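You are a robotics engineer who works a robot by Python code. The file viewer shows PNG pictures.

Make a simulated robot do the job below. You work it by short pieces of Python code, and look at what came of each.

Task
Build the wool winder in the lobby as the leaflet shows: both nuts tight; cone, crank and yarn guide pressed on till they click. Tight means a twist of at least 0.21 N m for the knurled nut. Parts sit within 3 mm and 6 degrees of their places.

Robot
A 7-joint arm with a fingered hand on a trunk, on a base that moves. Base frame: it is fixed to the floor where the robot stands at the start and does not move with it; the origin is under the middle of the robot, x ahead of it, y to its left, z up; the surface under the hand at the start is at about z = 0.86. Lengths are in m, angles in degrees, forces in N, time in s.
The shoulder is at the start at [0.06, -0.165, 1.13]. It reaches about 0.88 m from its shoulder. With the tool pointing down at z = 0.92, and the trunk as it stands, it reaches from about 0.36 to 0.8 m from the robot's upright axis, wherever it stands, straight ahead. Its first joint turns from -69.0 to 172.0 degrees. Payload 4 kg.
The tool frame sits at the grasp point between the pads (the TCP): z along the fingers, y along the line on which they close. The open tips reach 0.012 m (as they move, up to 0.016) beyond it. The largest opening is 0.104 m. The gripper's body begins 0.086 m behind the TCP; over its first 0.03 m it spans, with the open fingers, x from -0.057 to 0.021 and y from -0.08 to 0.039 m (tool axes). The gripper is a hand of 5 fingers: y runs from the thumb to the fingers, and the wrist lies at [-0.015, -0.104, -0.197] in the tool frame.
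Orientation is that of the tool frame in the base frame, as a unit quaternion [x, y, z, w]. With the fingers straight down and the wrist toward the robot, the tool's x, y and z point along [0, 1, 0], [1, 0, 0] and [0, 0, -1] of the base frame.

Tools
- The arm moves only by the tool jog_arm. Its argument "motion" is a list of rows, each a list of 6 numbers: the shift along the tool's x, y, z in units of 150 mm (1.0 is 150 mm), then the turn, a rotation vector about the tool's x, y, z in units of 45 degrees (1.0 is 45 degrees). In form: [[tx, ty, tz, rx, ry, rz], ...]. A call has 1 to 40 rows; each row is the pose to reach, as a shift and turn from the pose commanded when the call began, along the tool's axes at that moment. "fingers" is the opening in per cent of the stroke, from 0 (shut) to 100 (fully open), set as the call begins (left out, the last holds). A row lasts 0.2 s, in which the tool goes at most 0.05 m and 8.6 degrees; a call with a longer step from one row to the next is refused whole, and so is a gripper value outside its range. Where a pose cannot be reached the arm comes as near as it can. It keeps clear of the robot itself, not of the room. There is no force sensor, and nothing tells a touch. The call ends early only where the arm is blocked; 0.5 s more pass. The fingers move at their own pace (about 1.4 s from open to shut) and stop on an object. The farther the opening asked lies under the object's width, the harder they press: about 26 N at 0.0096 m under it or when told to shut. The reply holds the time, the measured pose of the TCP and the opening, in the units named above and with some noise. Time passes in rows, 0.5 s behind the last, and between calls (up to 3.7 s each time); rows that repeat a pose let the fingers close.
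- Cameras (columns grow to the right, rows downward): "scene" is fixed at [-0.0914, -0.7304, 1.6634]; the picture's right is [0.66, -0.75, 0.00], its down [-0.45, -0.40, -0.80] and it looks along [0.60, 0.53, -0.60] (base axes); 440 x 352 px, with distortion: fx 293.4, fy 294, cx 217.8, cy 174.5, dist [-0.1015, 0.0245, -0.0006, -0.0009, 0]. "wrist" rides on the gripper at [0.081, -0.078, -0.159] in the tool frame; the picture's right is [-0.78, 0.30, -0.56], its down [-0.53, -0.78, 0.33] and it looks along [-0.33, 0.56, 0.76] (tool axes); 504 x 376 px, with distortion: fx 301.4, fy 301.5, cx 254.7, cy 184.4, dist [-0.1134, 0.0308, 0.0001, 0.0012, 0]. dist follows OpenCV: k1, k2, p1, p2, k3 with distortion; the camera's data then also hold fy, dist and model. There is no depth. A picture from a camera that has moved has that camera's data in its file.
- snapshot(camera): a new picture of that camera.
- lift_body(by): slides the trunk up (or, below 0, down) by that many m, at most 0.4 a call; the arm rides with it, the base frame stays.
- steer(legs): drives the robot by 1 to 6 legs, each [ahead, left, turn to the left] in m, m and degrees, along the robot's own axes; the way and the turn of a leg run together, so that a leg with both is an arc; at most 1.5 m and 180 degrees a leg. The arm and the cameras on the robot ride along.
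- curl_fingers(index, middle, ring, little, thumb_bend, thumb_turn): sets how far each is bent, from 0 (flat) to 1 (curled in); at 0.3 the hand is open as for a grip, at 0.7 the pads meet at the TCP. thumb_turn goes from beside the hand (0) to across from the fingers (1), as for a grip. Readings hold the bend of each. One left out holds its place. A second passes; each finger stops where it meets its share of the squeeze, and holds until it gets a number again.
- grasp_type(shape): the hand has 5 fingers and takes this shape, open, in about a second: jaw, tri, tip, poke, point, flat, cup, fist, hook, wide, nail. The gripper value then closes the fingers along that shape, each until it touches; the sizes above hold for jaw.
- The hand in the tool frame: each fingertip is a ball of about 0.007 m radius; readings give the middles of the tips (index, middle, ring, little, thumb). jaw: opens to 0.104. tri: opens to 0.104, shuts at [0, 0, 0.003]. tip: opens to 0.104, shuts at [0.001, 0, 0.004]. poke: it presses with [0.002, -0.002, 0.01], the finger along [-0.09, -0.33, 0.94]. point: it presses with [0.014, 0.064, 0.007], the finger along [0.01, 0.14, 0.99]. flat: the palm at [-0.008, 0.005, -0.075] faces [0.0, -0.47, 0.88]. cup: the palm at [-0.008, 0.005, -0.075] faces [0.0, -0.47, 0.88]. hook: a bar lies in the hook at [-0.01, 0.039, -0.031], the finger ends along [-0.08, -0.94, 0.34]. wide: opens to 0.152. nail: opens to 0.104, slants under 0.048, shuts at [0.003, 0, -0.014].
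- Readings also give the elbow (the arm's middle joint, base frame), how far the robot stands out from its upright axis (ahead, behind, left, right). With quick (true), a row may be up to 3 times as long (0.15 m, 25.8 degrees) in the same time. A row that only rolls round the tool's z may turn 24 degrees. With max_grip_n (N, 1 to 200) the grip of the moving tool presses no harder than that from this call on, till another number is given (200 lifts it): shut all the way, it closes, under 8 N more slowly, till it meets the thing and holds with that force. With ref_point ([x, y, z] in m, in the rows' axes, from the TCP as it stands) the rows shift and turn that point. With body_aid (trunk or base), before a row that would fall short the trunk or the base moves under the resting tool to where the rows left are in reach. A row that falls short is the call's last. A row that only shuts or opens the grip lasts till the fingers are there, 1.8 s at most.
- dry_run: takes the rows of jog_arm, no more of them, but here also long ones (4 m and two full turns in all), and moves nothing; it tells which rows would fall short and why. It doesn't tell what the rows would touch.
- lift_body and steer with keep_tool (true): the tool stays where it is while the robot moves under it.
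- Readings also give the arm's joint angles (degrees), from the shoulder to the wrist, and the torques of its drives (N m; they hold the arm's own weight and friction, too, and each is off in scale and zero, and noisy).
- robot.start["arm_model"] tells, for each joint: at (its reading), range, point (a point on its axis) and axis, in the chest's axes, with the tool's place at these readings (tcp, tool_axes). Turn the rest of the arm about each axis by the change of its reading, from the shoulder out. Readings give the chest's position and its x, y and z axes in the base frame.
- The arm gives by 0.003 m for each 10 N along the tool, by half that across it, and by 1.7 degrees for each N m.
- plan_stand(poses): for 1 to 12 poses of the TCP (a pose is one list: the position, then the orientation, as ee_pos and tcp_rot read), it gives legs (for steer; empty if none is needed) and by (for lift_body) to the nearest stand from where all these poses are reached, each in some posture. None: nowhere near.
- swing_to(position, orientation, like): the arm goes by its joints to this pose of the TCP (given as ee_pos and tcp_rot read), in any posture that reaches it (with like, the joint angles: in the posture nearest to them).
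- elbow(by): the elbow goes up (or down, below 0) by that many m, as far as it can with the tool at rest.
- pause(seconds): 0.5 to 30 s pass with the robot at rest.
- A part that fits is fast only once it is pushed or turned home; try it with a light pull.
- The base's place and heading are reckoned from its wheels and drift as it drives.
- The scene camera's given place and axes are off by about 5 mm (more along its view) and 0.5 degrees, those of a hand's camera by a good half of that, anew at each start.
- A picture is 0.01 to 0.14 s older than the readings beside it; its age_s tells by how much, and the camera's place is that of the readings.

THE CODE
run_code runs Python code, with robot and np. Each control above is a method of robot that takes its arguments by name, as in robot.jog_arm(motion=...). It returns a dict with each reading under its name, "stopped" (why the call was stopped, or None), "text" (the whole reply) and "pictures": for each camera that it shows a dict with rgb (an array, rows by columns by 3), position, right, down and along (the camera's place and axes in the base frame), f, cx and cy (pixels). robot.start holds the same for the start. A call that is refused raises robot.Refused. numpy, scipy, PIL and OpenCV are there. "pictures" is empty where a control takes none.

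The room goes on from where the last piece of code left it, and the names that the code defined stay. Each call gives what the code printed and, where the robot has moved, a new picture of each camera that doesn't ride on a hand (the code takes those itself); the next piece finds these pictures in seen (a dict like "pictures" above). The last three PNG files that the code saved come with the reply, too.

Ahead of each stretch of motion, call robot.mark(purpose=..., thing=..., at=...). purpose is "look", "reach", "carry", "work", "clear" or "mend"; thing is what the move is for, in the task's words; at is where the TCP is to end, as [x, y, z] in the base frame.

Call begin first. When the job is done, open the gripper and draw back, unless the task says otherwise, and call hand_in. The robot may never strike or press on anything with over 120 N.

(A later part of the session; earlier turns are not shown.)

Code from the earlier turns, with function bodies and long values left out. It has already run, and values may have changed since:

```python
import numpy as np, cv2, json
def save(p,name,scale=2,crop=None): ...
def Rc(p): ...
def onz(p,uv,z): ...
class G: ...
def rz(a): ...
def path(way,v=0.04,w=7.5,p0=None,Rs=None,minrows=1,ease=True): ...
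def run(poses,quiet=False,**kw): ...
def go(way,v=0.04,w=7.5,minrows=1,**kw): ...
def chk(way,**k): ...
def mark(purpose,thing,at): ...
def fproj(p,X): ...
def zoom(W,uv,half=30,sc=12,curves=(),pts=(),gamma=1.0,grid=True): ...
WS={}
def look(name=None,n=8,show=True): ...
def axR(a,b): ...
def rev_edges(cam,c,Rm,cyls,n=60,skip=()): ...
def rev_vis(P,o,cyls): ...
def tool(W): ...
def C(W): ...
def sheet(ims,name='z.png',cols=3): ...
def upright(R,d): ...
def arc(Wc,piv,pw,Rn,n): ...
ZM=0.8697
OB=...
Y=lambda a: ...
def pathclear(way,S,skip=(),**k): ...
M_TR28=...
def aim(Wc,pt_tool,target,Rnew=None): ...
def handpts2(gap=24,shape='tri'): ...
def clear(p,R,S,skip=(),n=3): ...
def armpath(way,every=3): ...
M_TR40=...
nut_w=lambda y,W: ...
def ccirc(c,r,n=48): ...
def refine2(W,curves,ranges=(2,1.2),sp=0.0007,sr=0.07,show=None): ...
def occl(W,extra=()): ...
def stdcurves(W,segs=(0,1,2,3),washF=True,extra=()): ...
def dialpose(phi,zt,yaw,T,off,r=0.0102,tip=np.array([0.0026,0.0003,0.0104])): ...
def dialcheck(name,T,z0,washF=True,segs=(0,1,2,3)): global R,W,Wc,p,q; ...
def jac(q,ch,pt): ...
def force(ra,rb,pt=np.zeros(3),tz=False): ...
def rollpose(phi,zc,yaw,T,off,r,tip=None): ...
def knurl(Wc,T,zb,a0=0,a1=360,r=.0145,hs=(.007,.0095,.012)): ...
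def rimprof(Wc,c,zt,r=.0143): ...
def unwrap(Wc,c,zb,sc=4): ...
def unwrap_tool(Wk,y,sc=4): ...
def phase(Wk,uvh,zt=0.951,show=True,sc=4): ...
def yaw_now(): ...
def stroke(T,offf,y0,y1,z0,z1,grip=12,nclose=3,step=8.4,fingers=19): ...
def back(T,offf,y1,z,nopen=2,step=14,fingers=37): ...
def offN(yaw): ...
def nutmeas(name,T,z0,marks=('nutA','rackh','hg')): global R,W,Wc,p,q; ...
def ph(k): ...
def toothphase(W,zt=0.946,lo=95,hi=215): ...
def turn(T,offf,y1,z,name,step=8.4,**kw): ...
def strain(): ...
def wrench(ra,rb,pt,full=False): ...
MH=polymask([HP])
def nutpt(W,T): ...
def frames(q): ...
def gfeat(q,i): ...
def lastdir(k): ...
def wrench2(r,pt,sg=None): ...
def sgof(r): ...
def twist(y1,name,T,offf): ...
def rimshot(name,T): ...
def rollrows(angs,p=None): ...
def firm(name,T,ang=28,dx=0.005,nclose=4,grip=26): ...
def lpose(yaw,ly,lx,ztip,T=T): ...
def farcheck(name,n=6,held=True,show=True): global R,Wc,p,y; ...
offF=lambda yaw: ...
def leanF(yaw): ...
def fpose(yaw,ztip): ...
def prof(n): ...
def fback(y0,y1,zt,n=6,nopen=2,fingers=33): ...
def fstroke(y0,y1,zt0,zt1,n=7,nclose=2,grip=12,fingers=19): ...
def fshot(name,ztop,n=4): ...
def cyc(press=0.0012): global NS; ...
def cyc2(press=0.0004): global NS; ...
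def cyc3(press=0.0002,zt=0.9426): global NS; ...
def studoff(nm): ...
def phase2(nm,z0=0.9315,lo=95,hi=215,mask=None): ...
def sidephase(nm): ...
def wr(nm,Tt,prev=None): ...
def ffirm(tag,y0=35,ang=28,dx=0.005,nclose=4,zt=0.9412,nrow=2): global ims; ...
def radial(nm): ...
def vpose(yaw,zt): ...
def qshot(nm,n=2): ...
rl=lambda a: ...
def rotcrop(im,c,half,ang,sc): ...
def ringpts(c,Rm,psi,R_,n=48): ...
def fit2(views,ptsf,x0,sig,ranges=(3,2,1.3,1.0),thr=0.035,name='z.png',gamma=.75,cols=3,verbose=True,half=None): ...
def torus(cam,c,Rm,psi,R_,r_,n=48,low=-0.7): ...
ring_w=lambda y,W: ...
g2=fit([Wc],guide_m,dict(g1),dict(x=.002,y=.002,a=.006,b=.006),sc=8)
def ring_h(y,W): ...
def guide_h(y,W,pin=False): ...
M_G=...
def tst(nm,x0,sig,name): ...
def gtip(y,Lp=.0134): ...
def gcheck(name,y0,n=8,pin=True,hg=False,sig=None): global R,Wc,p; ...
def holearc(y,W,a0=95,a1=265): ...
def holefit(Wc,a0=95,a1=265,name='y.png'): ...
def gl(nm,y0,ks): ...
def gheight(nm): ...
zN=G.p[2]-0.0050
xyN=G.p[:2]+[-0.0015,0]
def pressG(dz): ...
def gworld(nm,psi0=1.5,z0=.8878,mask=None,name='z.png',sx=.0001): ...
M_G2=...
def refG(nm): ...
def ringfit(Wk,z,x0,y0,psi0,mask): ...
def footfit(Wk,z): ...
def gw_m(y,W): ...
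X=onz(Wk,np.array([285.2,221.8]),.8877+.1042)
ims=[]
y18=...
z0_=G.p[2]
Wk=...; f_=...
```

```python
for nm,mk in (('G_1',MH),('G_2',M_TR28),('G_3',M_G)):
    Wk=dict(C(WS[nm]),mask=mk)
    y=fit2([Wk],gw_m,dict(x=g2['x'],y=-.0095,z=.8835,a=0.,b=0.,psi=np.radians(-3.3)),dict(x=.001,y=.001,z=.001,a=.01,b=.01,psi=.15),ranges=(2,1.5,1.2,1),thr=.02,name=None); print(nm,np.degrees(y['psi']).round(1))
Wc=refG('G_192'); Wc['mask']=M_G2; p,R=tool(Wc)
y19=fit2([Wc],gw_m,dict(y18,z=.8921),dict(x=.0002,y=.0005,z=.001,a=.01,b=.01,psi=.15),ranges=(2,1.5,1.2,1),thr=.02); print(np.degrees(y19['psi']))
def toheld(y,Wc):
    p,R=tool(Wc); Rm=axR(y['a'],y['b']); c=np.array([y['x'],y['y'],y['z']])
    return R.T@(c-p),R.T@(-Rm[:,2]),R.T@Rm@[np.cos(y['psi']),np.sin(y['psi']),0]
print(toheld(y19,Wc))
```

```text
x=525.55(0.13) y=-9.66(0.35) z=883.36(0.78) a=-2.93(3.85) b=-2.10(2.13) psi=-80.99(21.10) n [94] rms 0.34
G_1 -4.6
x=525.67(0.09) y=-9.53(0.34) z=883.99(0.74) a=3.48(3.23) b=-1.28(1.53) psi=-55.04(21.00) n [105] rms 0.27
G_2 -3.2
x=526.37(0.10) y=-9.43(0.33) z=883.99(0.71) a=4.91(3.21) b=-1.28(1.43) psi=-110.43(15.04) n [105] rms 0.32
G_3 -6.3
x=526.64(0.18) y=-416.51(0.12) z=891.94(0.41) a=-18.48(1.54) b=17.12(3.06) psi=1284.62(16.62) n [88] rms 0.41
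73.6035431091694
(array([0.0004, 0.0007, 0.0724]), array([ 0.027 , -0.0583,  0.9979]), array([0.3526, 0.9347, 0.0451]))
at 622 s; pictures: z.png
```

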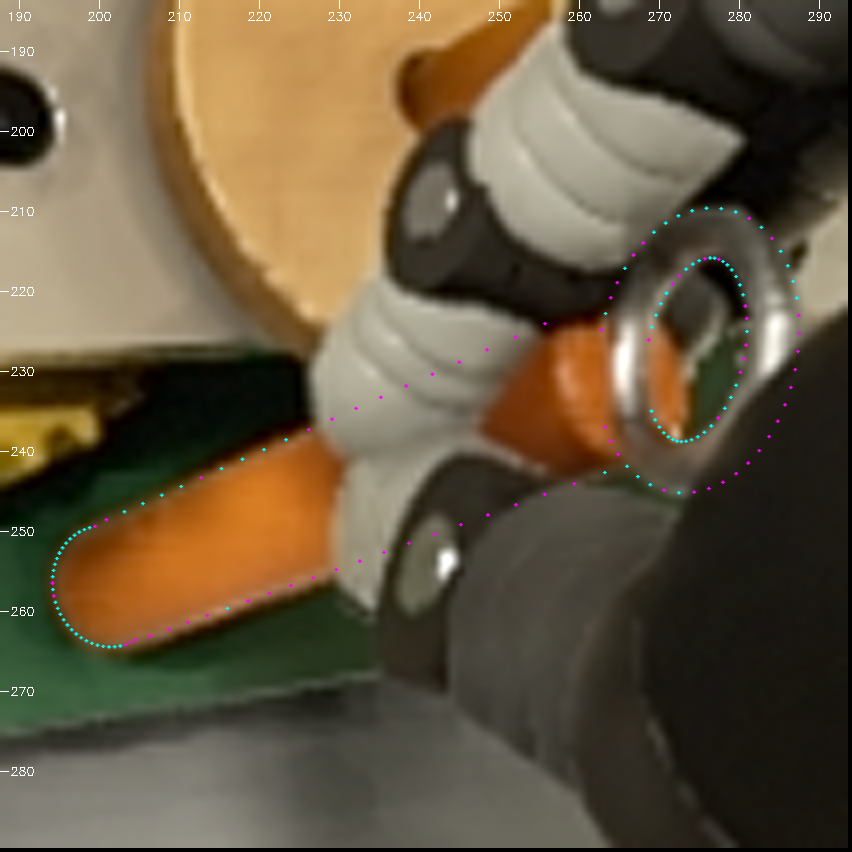

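```python
c_,d_,u_=toheld(y19,Wc)
Rn=rz(13.2)@upright(R,d_)
ps=arc(Wc,c_,np.array([0.5268,-0.4166,0.8915]),Rn,3); print((ps[-1][0]-G.p)*1e3, clear(ps[-1][0]+[0,0,-.004],ps[-1][1],handpts2(26),n=4))
run(ps)
qshot('G_20',8); Wc=refG('G_20'); Wc['mask']=M_G2; p,R=tool(Wc); F=wrench2(G.last,np.array([0,0,.04]))
c0=p+R@c_; d0=R@d_; u0=R@u_
y20=fit2([Wc],gw_m,dict(x=c0[0],y=c0[1],z=c0[2],a=d0[1],b=-d0[0],psi=np.arctan2(u0[1],u0[0])),dict(x=.0005,y=.0005,z=.0007,a=.01,b=.01,psi=.15),ranges=(2,1.5,1.2,1),thr=.02); print(np.degrees(y20['psi']),(np.array(G.last['fingertips'])[[0,1,4]]*1e3).round(1).tolist(),(p-G.p)*1e3)
```

```text
[-0.2898 -2.3193 -0.5405] [(9.5, 'brass'), (15.0, 'disc'), (22.1, 'br3'), (24.6, 'br4')]
t 623.0 stop None pos [ 0.5234 -0.4207  0.9638] err mm [-0.1 -0.6  0.7] rot [-0.2 -0.  -0.1] gap 0.004 q [86.4, 73.7, -100.9, 70.3, 135.1, -65.4, -84.5]
F [ 0.4 -0.5  0.1] Mz -0.03 sd [0.45 0.47 0.74 0.06] res [-0.25 -0.14  0.07 -0.14  0.01 -0.01 -0.  ]
x=526.52(0.26) y=-418.04(0.16) z=893.07(0.51) a=-5.29(1.98) b=3.92(3.09) psi=1508.12(23.78) n [73] rms 0.48
86.40873392423231 [[8.4, 2.5, 1.6], [-9.5, 11.9, 5.1], [1.3, -7.5, 2.0]] [-0.0614 -1.2707  2.1827]
at 623 s; pictures: scene, z.png
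```

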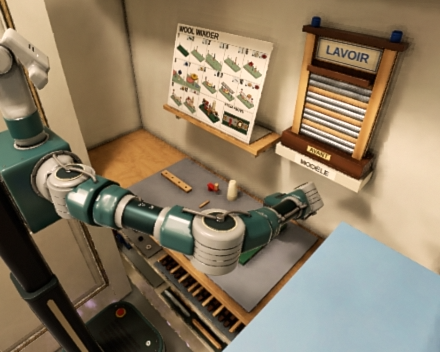

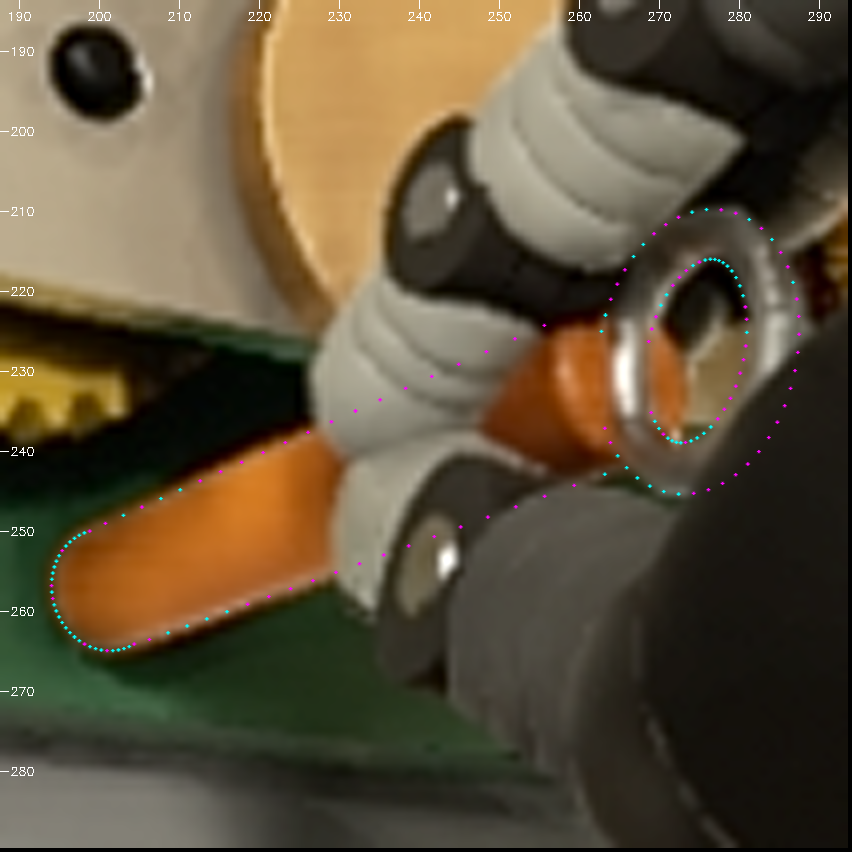

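```python
mark('work','yarn guide',[0.5235,-0.4207,0.958])
zN=G.p[2]-0.0043; xyN=G.p[:2].copy()
def pressG(dz): return (np.r_[xyN+np.array([-0.06,-0.08])*max(dz,0),zN-dz],G.R)
run([pressG(-.002),pressG(.0005),pressG(.0045),pressG(.009)])
qshot('G_21',4); F=wrench2(G.last,np.array([0,0,.04])); print((np.array(G.last['fingertips'])[[0,1,4]]*1e3).round(1).tolist())
run([pressG(.005),pressG(0.0),pressG(-.0008)])
qshot('G_22',8); F=wrench2(G.last,np.array([0,0,.04]))
for nm in ('G_21','G_22'):
    Wc=refG(nm); Wc['mask']=M_G2; p,R=tool(Wc)
    y22=fit2([Wc],gw_m,dict(y20,z=.8885),dict(x=.0002,y=.0003,z=.002,a=.01,b=.01,psi=.15),ranges=(3,2,1.5,1.2,1),thr=.02); print(np.degrees(y22['psi']),(p-WS[nm]['cmd'][0])*1e3)
```

```text
t 624.0 stop None pos [ 0.5229 -0.4198  0.9588] err mm [-0.  1.  9.] rot [ 0.2 -0.5 -0.2] gap 0.0044 q [85.0, 73.2, -100.5, 69.4, 136.0, -64.8, -85.8]
F [-0.9 -1.1 12.4] Mz -0.056 sd [0.45 0.46 0.74 0.07] res [-0.56 -0.12  0.13 -0.27  0.04 -0.02 -0.01]
[[8.4, 2.5, 1.6], [-11.3, 10.7, 4.1], [2.0, -7.3, 1.8]]
t 625.1 stop None pos [ 0.5225 -0.4203  0.9615] err mm [-1.  -0.2  1.9] rot [-0.2  0.1 -0.1] gap 0.0054 q [85.3, 73.5, -100.3, 70.0, 135.2, -65.2, -84.9]
F [-0.5  1.1 -1.8] Mz 0.128 sd [0.45 0.46 0.74 0.06] res [ 0.11  0.39 -0.02  0.25 -0.02  0.02  0.  ]
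x=526.47(0.18) y=-417.72(0.14) z=888.62(0.42) a=0.87(1.83) b=-1.52(2.98) psi=1454.68(18.12) n [83] rms 0.44
83.3467854302255 [-0.1106 -0.2565  8.9896]
x=526.49(0.18) y=-417.87(0.13) z=889.07(0.44) a=3.67(1.76) b=-1.00(3.03) psi=1466.65(16.87) n [88] rms 0.41
84.03295191183203 [-0.331  -1.2674  0.9601]
at 625 s; pictures: scene, z.png
```

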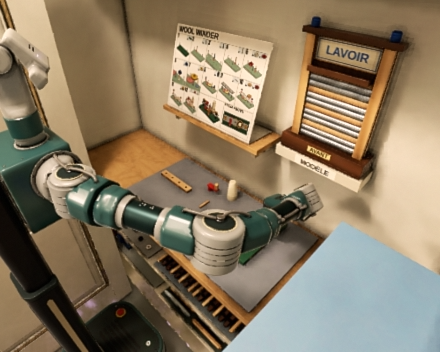

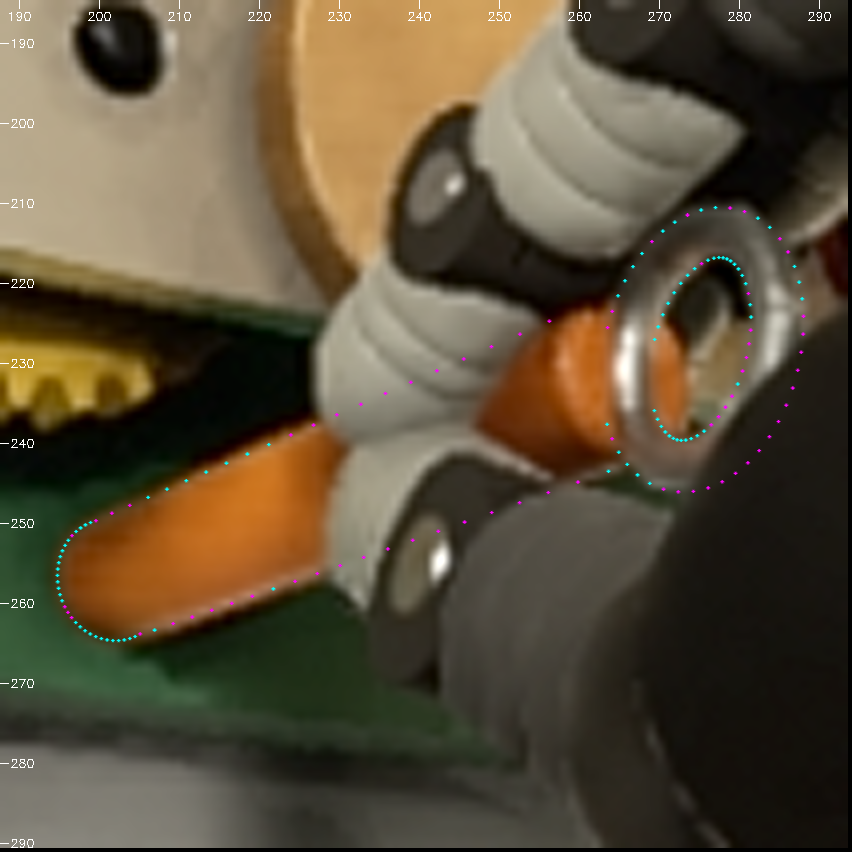

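```python
run([(G.p+[0,0,.0011],G.R)]); qshot('G_23',8); F=wrench2(G.last,np.array([0,0,.04]))
Wc=refG('G_23'); Wc['mask']=M_G2; p,R=tool(Wc)
y23=fit2([Wc],gw_m,dict(y22),dict(x=.0002,y=.0003,z=.002,a=.01,b=.01,psi=.15),ranges=(3,2,1.5,1.2,1),thr=.02); print(np.degrees(y23['psi']),(p-G.p)*1e3)
```

```text
t 625.6 stop None pos [ 0.5224 -0.42    0.9618] err mm [-1.1  0.1  1.1] rot [-0.1  0.1 -0.1] gap 0.0042 q [85.4, 73.7, -100.2, 70.5, 134.9, -65.1, -84.6]
F [ 0.1  1.2 -4.8] Mz 0.034 sd [0.45 0.46 0.74 0.06] res [ 0.48  0.55 -0.19  0.33 -0.01  0.03 -0.  ]
x=526.40(0.18) y=-417.76(0.14) z=889.14(0.44) a=8.24(1.95) b=1.41(2.98) psi=1500.96(16.69) n [82] rms 0.43
85.99880749029482 [-0.4527 -0.881   0.0372]
at 626 s; pictures: scene, z.png
```

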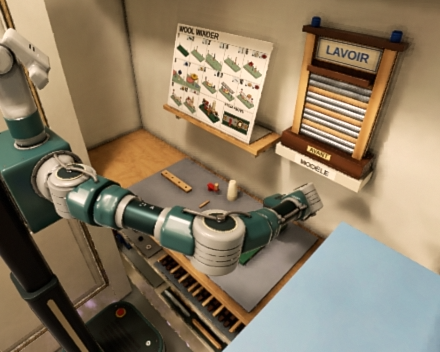

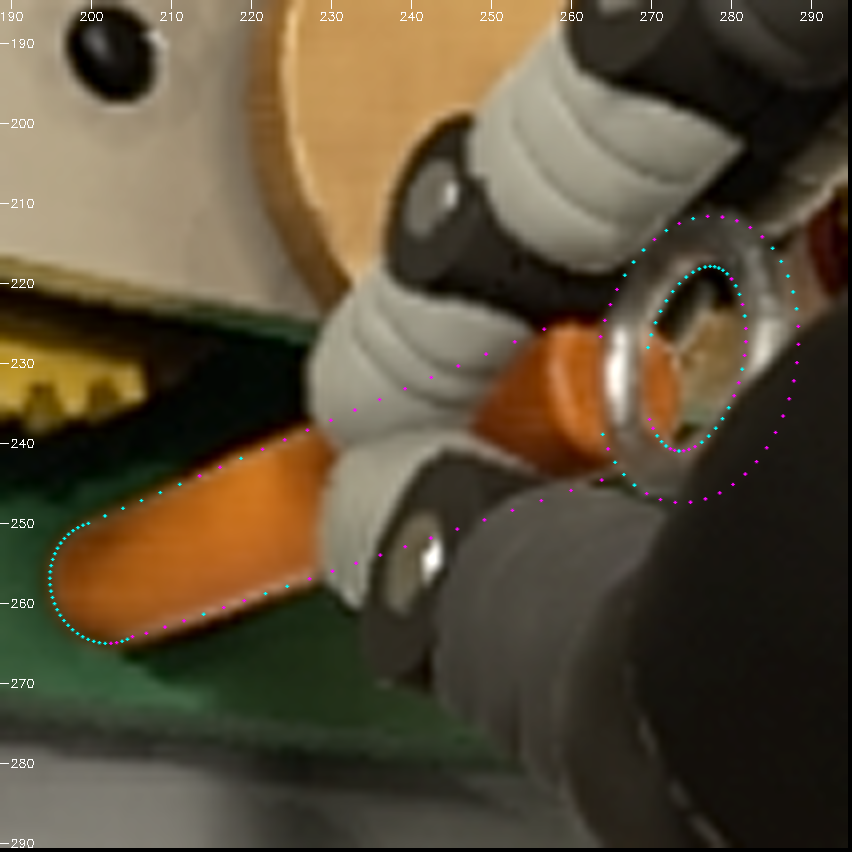

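```python
OB['guide']=((0.5268,-0.4172),0.0063,0.973); OB['guidering']=((0.5268,-0.4172),0.0107,0.993)
g0=np.array([0.590,-0.10,0.895]); c=[]
for k,W in WS.items():
    Wk=C(W); d=g0-Wk['position']
    if d@Wk['along']<0.05: continue
    uv=fproj(Wk,g0)[0]; cz=(d@Rc(Wk))
    if abs(cz[0]/cz[2])>.9 or abs(cz[1]/cz[2])>.7: continue
    if 15<uv[0]<490 and 15<uv[1]<360 and MH[int(uv[1]),int(uv[0])]==0: c.append((float(round(np.linalg.norm(d),3)),k,round(np.degrees(np.arctan2(d[1],d[0]))),round(np.degrees(np.arcsin(d[2]/np.linalg.norm(d))))))
c=sorted(c); print(c[:45])
sel=[k for _,k,_,_ in c[:24]]
ims=[]
for k in sel:
    Wk=C(WS[k]); im=zoom(Wk,fproj(Wk,g0)[0],45,4,gamma=.7,grid=False); cv2.putText(im,k,(5,20),0,.6,(255,255,255),1); ims.append(im)
sheet(ims,'y.png',6)
```

```text
[(0.167, 'W78', -153, -73), (0.181, 'W62', -103, -59), (0.191, 'W77', -153, -75), (0.197, 'W55', -23, -52), (0.197, 'W61', -103, -61), (0.197, 'W63', -104, -61), (0.214, 'W56', -22, -55), (0.224, 'W54', -24, -57), (0.246, 'NB_2', 49, -37), (0.256, 'NB_3', 49, -41), (0.258, 'NB_1', 49, -41), (0.283, 'NA_2', -43, -31), (0.293, 'W100', 21, -26), (0.293, 'W104', 21, -26), (0.294, 'W103', 21, -26), (0.295, 'NA_3', -43, -34), (0.298, 'NA_1', -44, -35), (0.3, 'G_1', -66, -48), (0.302, 'W101', 21, -30), (0.302, 'W102', 21, -30), (0.302, 'W99', 21, -29), (0.304, 'W105', 21, -30), (0.304, 'wA_h2', 21, -30), (0.323, 'G_4', -73, -49), (0.38, 'W27', -33, -52), (0.39, 'D_14', 58, -37), (0.401, 'D_5', -23, -21), (0.402, 'D_7', -20, -21), (0.402, 'D_8', -20, -21), (0.406, 'D_9', -21, -22), (0.407, 'D_6', -22, -20), (0.427, 'W97', 66, -26), (0.427, 'W98', 66, -26), (0.439, 'W96', 66, -29), (0.447, 'W95', 66, -30), (0.459, 'W83', -56, -20), (0.46, 'G_21', 64, -28), (0.461, 'G_22', 64, -28), (0.461, 'G_23', 64, -28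), (0.464, 'G_20', 64, -29), (0.479, 'NB_s9', 51, -26), (0.48, 'NB_s7', 51, -26), (0.48, 'NB_s8', 51, -26), (0.481, 'NB_7', 51, -26), (0.481, 'NB_s4', 51, -26)]
at 626 s; pictures: y.png
```

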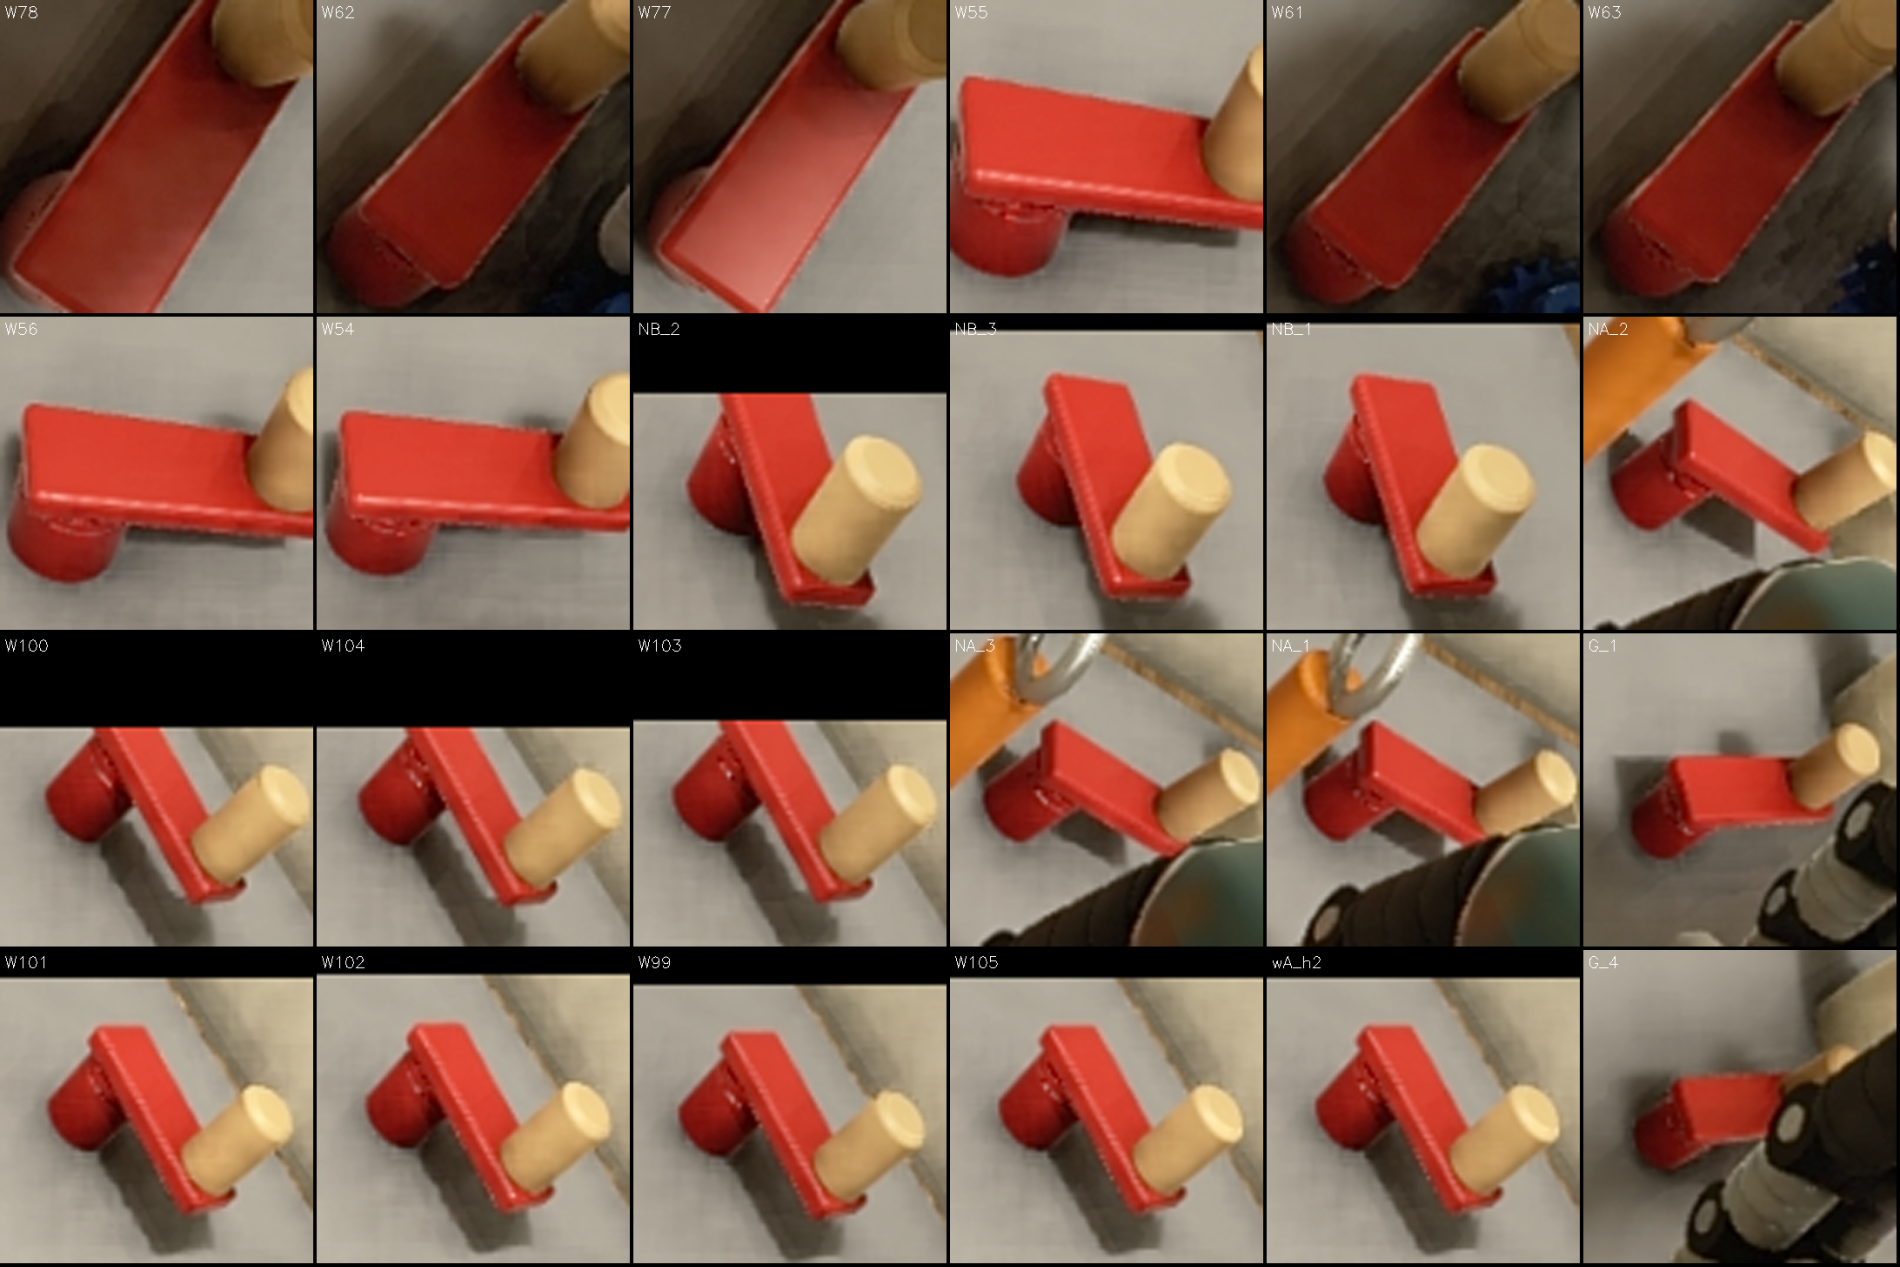

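```python
def crank_pts(cam,c,Rm,y):
    """local frame: x along the arm toward the knob, z up, origin under the hub"""
    o=Rm.T@(cam-c); Ps=[];Ts=[]
    for cc,cy,sk in (((0,0,0),(y['rh'],0,y['rh'],y['h1']),('0t',)),((y['dk'],0,0),(y['rk'],y['h2'],y['rk'],y['h3']),())):
        P,Tn,I,Pl,o_=rev_edges(o,np.array(cc,float),np.eye(3),[cy],n=48,skip=sk)
        rad=(P-cc)[:,:2]; face=((o[:2]-P[:,:2])*rad).sum(1)>0
        keep=np.where(I=='0t',~face,True)
        Ps.append(P);Ts.append(Tn); 
        if cc[0]==0: K=[keep]
        else: K.append(keep)
    lo=np.array([-y['e'],-y['w'],y['h1']]); hi=np.array([y['L'],y['w'],y['h2']]); B=np.array([lo,hi])
    for ax in range(3):
        a1,a2=[k for k in range(3) if k!=ax]; n=(20,8,3)[ax]; t=np.linspace(.1,.9,n) if ax else np.linspace(.04,.96,n)
        for s1 in (0,1):
            for s2 in (0,1):
                P=np.zeros((n,3)); P[:,ax]=lo[ax]+(hi[ax]-lo[ax])*t; P[:,a1]=B[s1,a1]-(2*s1-1)*y['bv']; P[:,a2]=B[s2,a2]-(2*s2-1)*y['bv']
                f1=(o[a1]-B[s1,a1])*(2*s1-1)>0; f2=(o[a2]-B[s2,a2])*(2*s2-1)>0
                Ps.append(P); Ts.append(np.tile(np.eye(3)[ax],(n,1))); K.append(np.full(n,f1!=f2))
    P=np.vstack(Ps);Tn=np.vstack(Ts);V=np.concatenate(K)
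    d=o-P; d/=np.linalg.norm(d,axis=1,keepdims=True); Q=P[:,None]+d[:,None]*np.arange(.001,.07,.001)[None,:,None]; m=.0004
    ins=((Q>lo+m)&(Q<hi-m)).all(2)|((np.hypot(Q[...,0],Q[...,1])<y['rh']-m)&(Q[...,2]>0)&(Q[...,2]<y['h1']))|((np.hypot(Q[...,0]-y['dk'],Q[...,1])<y['rk']-m)&(Q[...,2]>y['h2'])&(Q[...,2]<y['h3']-m))
    return P@Rm.T+c,Tn@Rm.T,V&~ins.any(1)
def crank_w(y,W): return crank_pts(W['position'],np.array([y['x'],y['y'],y['z']]),axR(y['a'],y['b'])@rz(np.degrees(y['psi'])),y)
ck=dict(x=.5917,y=-.0856,z=ZM,a=0.,b=0.,psi=np.radians(-97),rh=.0105,h1=.024,h2=.030,h3=.0545,e=.009,L=.045,w=.0095,dk=.036,rk=.008,bv=.0002)
VC=[dict(C(WS[k]),mask=MH) for k in ('W77','W61','W56','W54','NB_1','NB_3','W101','NA_1','G_1')]
ck=fit2(VC,crank_w,ck,dict(x=.002,y=.002,psi=.05,rh=.001,h1=.003,h2=.003,h3=.003,e=.002,L=.003,w=.001,dk=.002,rk=.001),ranges=(5,4,3,2,1.5,1.2),name='y.png')
print(np.degrees(ck['psi']))
```

```text
x=590.77(0.04) y=-85.41(0.05) psi=-1644.84(1.41) rh=9.49(0.04) h1=23.11(0.14) h2=28.73(0.09) h3=51.91(0.10) e=7.92(0.09) L=44.32(0.14) w=9.90(0.05) dk=37.39(0.07) rk=8.04(0.03) n [110, 134, 82, 137, 53, 91, 84, 93, 112] rms 0.54
-94.24234946813287
at 626 s; pictures: y.png
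```

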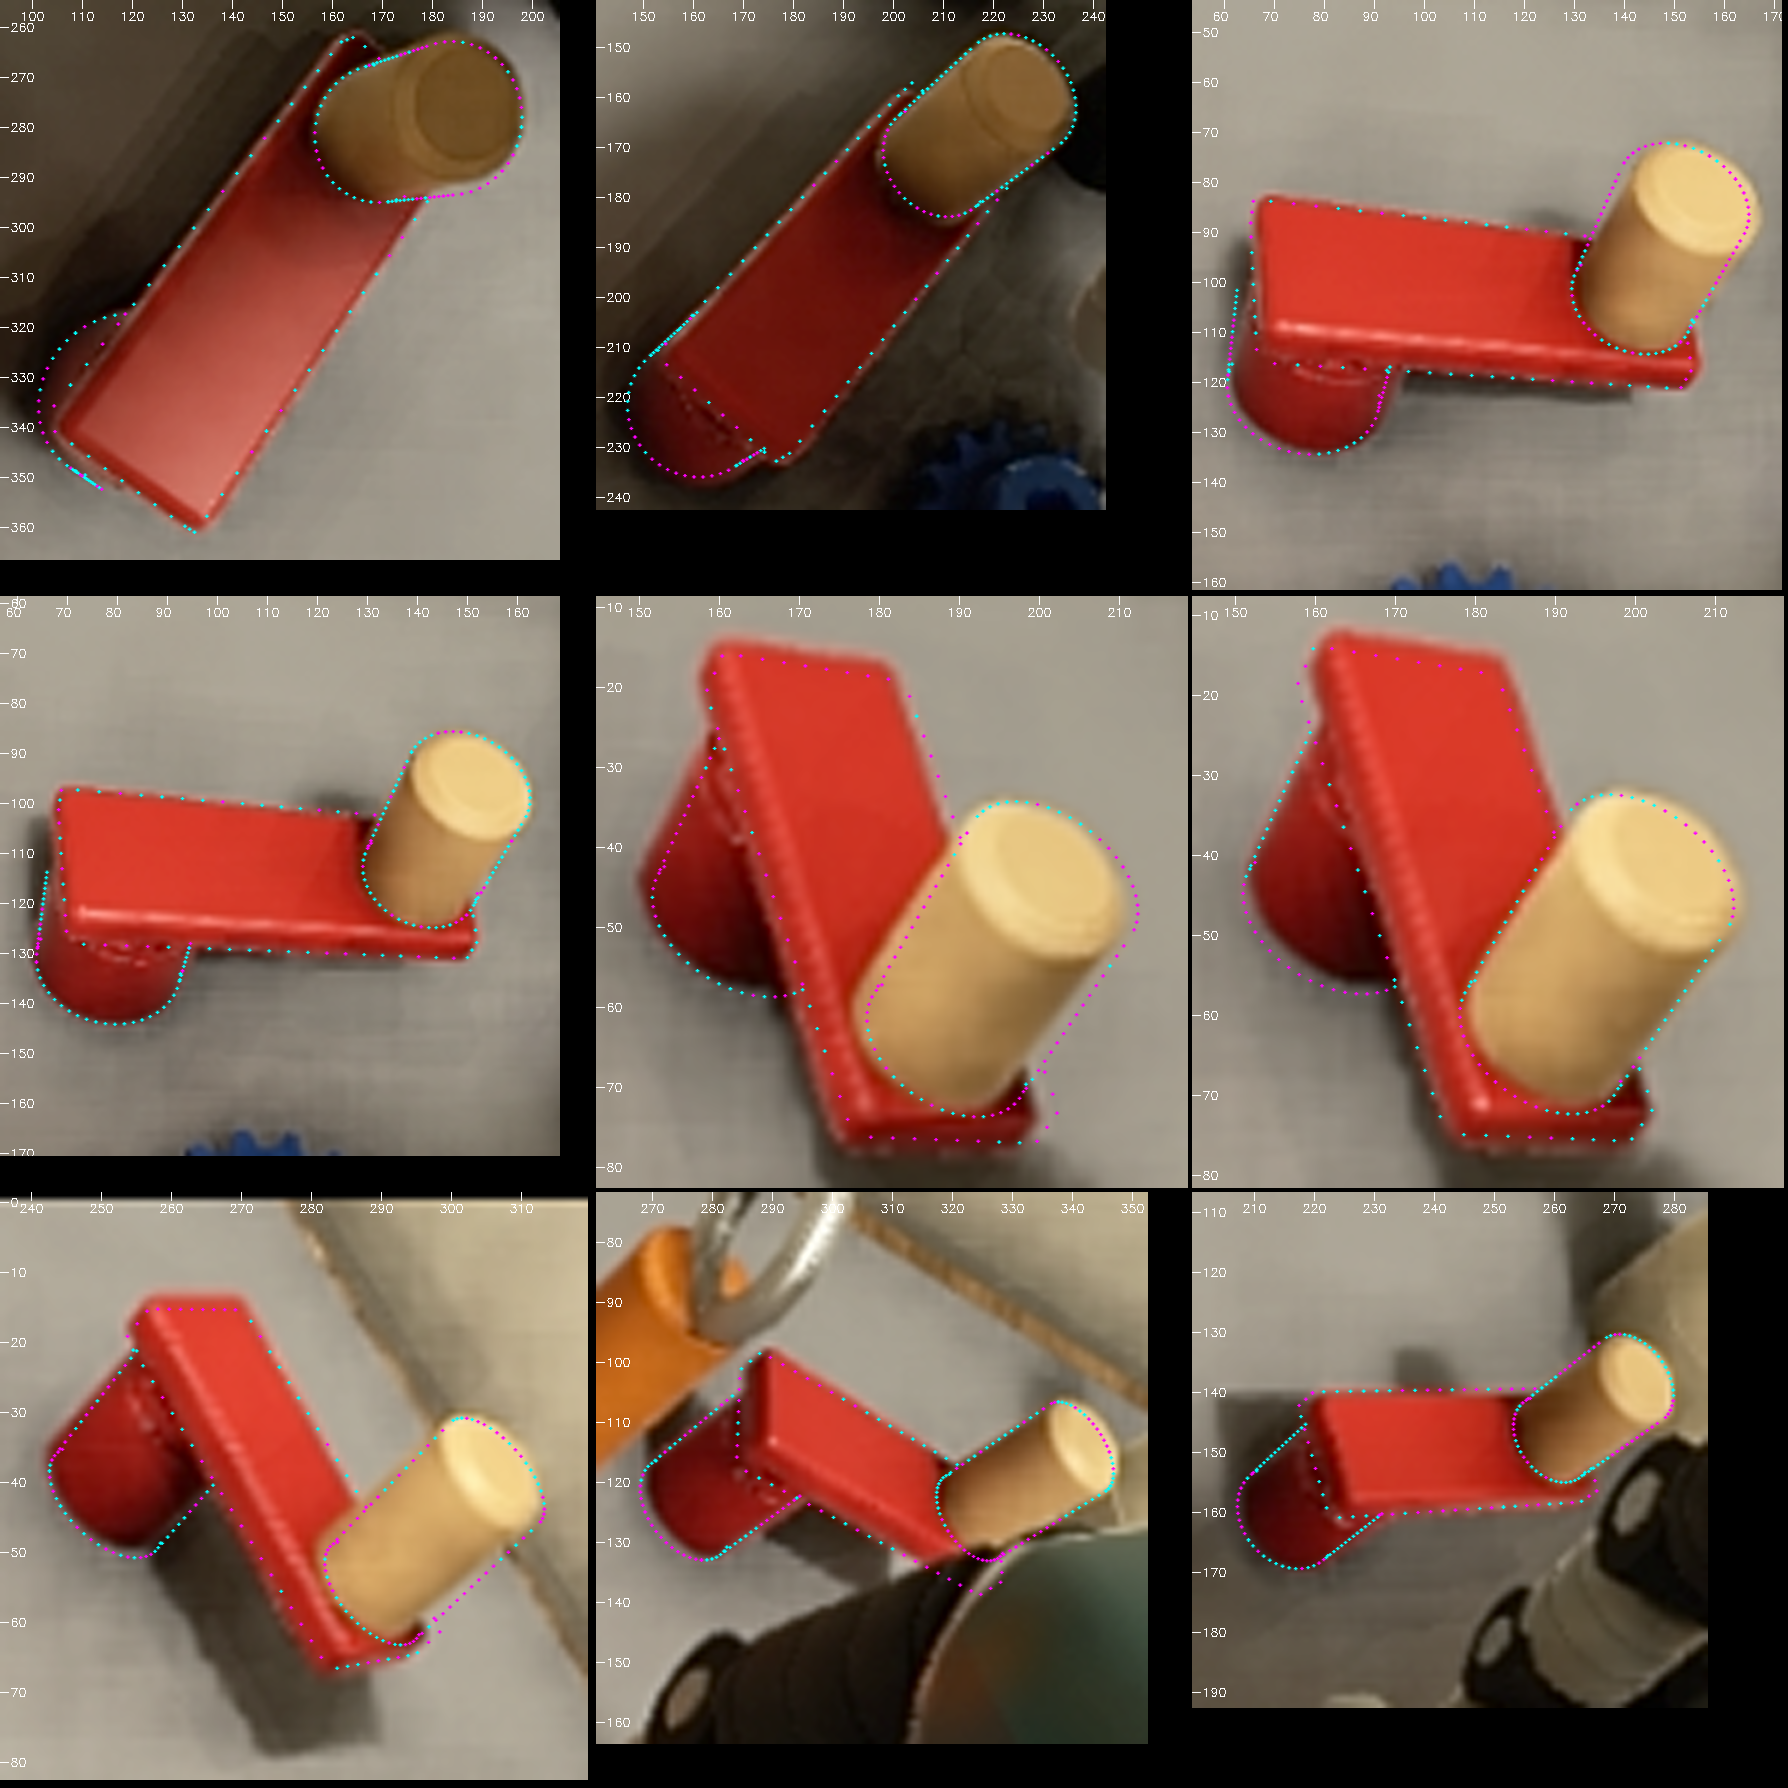

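```python
uK=np.array([np.cos(ck['psi']),np.sin(ck['psi']),0]); hubK=np.array([ck['x'],ck['y'],ZM])
OB['knob']=(tuple((hubK+uK*.0374)[:2]),.008,.922); OB['crankhub']=(tuple(hubK[:2]),.0125,.899); OB['crankmid']=(tuple((hubK+uK*.018)[:2]),.011,.899); OB['crankend']=(tuple((hubK+uK*.036)[:2]),.0125,.899)
YK=np.degrees(ck['psi'])+90; gK=hubK+uK*.004+[0,0,.0265+.0035]
print(YK,gK,clear(gK,Y(YK),handpts2(32),n=6))
p,R=tool(Wc); ty=R[:,1]*[1,1,0]; b=G.p.copy(); Rs=G.R
preK=gK+[0,0,.017]-np.array([-.0012,.001,.0005])
way=[(b+ty*.002+[0,0,.012],Rs),(b+ty*.004+[0,0,.050],G.rfix.T@Y(62)),(np.array([0.520,-0.36,1.015]),G.rfix.T@Y(40)),(np.array([0.525,-0.22,0.985]),G.rfix.T@Y(8)),(np.array([0.565,-0.105,0.943]),G.rfix.T@Y(YK)),(preK+[-.003,0,.008],G.rfix.T@Y(YK)),(preK,G.rfix.T@Y(YK))]
G.off=p-G.p
pathclear(way,handpts2(33),skip=()); r=chk(way); armpath(way,4)
```

```text
-4.242349468132872 [ 0.5905 -0.0894  0.8997] [(2.4, 'crankhub'), (4.1, 'crankmid'), (10.5, 'knob'), (12.2, 'crankend'), (31.7, 'cone'), (32.4, 'cone2')]
[(1.7, 'guidering'), (6.1, 'guide'), (6.5, 'knob'), (9.7, 'crankhub'), (10.9, 'brass'), (11.0, 'crankmid'), (16.1, 'crankend')]
14 every row is in reach

[ 80.  74. -89.  71. 129. -69. -79.] 0.0 elbow [ 0.17 -0.49  1.23] wrist [ 0.49 -0.53  1.18]
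[ 72.  80. -75.  97. 103. -54. -27.] 0.0 elbow [ 0.13 -0.5   1.23] wrist [ 0.45 -0.43  1.21]
[ 67.  68. -74. 117.  54. -61.  46.] 0.0 elbow [ 0.19 -0.48  1.19] wrist [ 0.42 -0.25  1.18]
[ 65.  40. -78. 104.  36. -76.  70.] 0.0 elbow [ 0.31 -0.37  1.13] wrist [ 0.48 -0.1   1.13]
[ 64.  39. -78. 101.  35. -74.  70.] 0.0 elbow [ 0.31 -0.37  1.13]
at 626 s; pictures: scene
```

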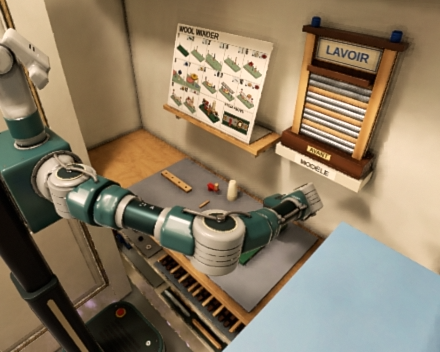

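```python
mark('clear','yarn guide',way[1][0])
b0=b-[0,0,.0015]
run([(b0,Rs),(b0,Rs),(b0+ty*.0005+[0,0,.001],Rs)]+path(way[:2],v=0.018,p0=b0+ty*.0005+[0,0,.001]),fingers=33)
qshot('G_24',6)
mark('reach','crank',gK)
way[4]=(np.array([0.565,-0.100,0.946]),way[4][1])
go(way[2:],v=0.036,w=6.5,fingers=32)
W=look('K_1',n=8); Wc=C(W); Wc['mask']=M_TR40
k1=fit2([Wc],crank_w,ck,dict(x=.002,y=.002,psi=.02),ranges=(4,3,2,1.5,1.2))
p,R=tool(Wc); print('hub top in tool',(R.T@(np.array([k1['x'],k1['y'],ZM+.0265])-p)*1e3).round(1),np.degrees(k1['psi']))
save(WS['G_24'],'y.png',2)
```

```text
t 627.5 stop None pos [ 0.5241 -0.4163  1.0104] err mm [-1.   0.1 -0.3] rot [ 0.   0.  -0.1] gap 0.0347 q [96.6, 74.9, -104.4, 74.9, 128.8, -67.7, -71.7]
t 631.0 stop None pos [ 0.5911 -0.0904  0.9168] err mm [-0.6 -0.   0.6] rot [-0.   0.   0.3] gap 0.0332 q [87.3, 38.4, -108.2, 102.2, 44.1, -62.5, 85.3]
tool [ 0.5903 -0.0895  0.9179] off mm [-1.4   0.94  1.73] rot [0.01 0.12 0.3 ]
x=590.70(0.10) y=-85.24(0.13) psi=-1657.01(7.93) n [57] rms 0.45
hub top in tool [ 4.2  0.2 21.7] -94.93958261031712
at 631 s; pictures: scene, w.png, z.png, y.png
```

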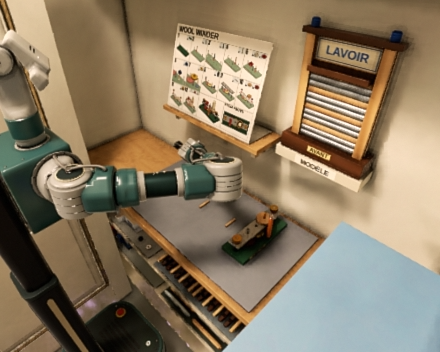

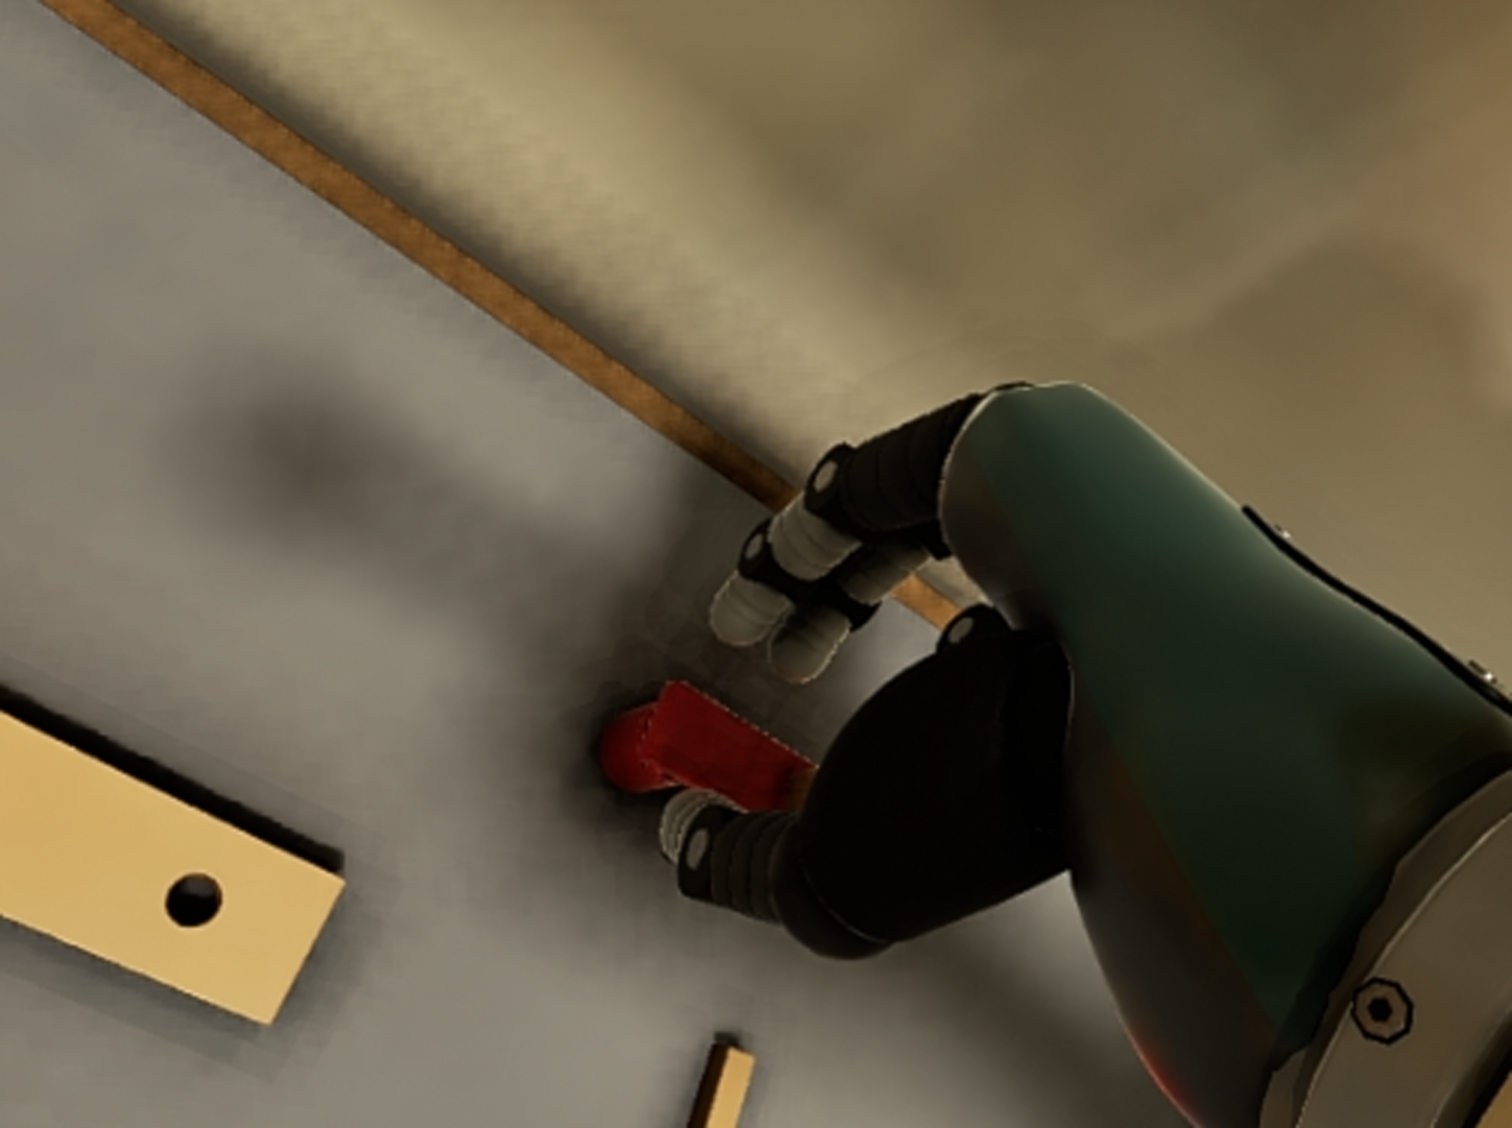

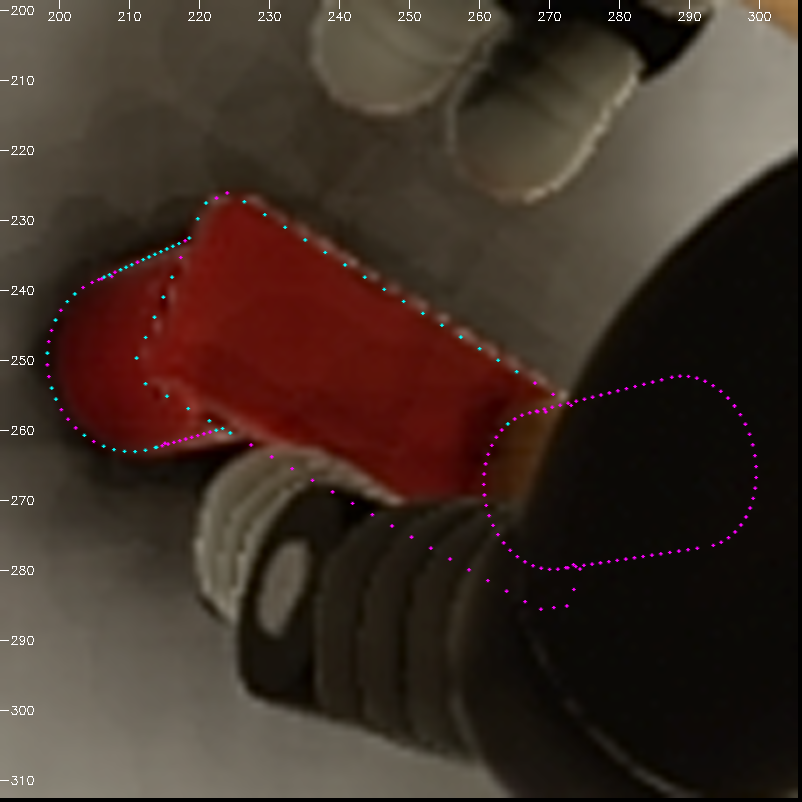

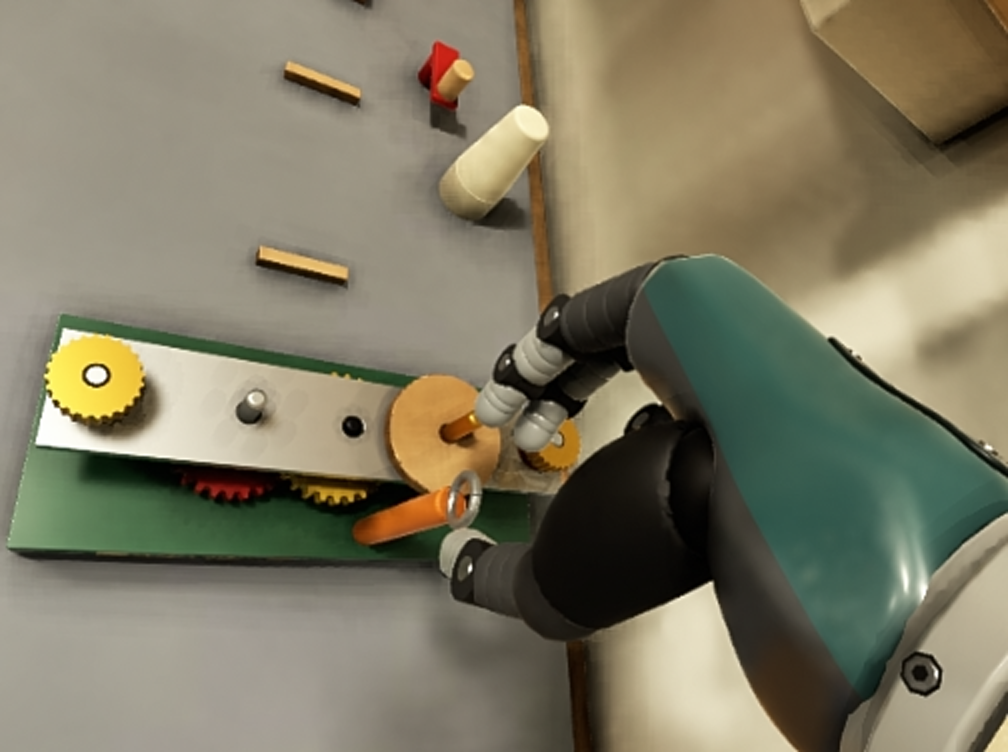

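```python
e=aim(Wc,np.array([0.0040,-0.0003,0.0035]),np.array([k1['x'],k1['y'],ZM+.0265+.0003]),Y(-4.5)); print((e[0]-G.p)*1e3)
go([e],v=0.008,fingers=27)
W=look('K_2',n=8,show=False); Wc=C(W); Wc['mask']=M_TR28
k2=fit2([Wc],crank_w,k1,dict(x=.002,y=.002,psi=.02),ranges=(4,3,2,1.5,1.2))
p,R=tool(Wc); print('hub top in tool',(R.T@(np.array([k2['x'],k2['y'],ZM+.0265])-p)*1e3).round(1),np.degrees(k2['psi']),G.last['fingertips'])
```

```text
[  0.4152   0.2059 -17.9304]
t 632.0 stop None pos [ 0.5902 -0.0894  0.8984] err mm [-1.9  0.8  0.1] rot [-0.2 -0.1  0.3] gap 0.0287 q [85.1, 37.7, -108.5, 101.1, 41.3, -62.3, 87.0]
tool [ 0.5892 -0.0899  0.8989] off mm [-2.87  0.26  0.58] rot [-0.15 -0.06  0.26]
x=590.33(0.11) y=-85.89(0.12) psi=-1653.59(10.34) n [64] rms 0.49
hub top in tool [4.1 0.8 2.6] -94.74392256244113 [[0.0087, 0.0209, 0.0043], [-0.0087, 0.0218, 0.0042], [-0.0251, -0.0068, -0.0544], [-0.0366, -0.0084, -0.0622], [-0.0007, -0.0218, 0.0033]]
at 632 s; pictures: scene, z.png
```

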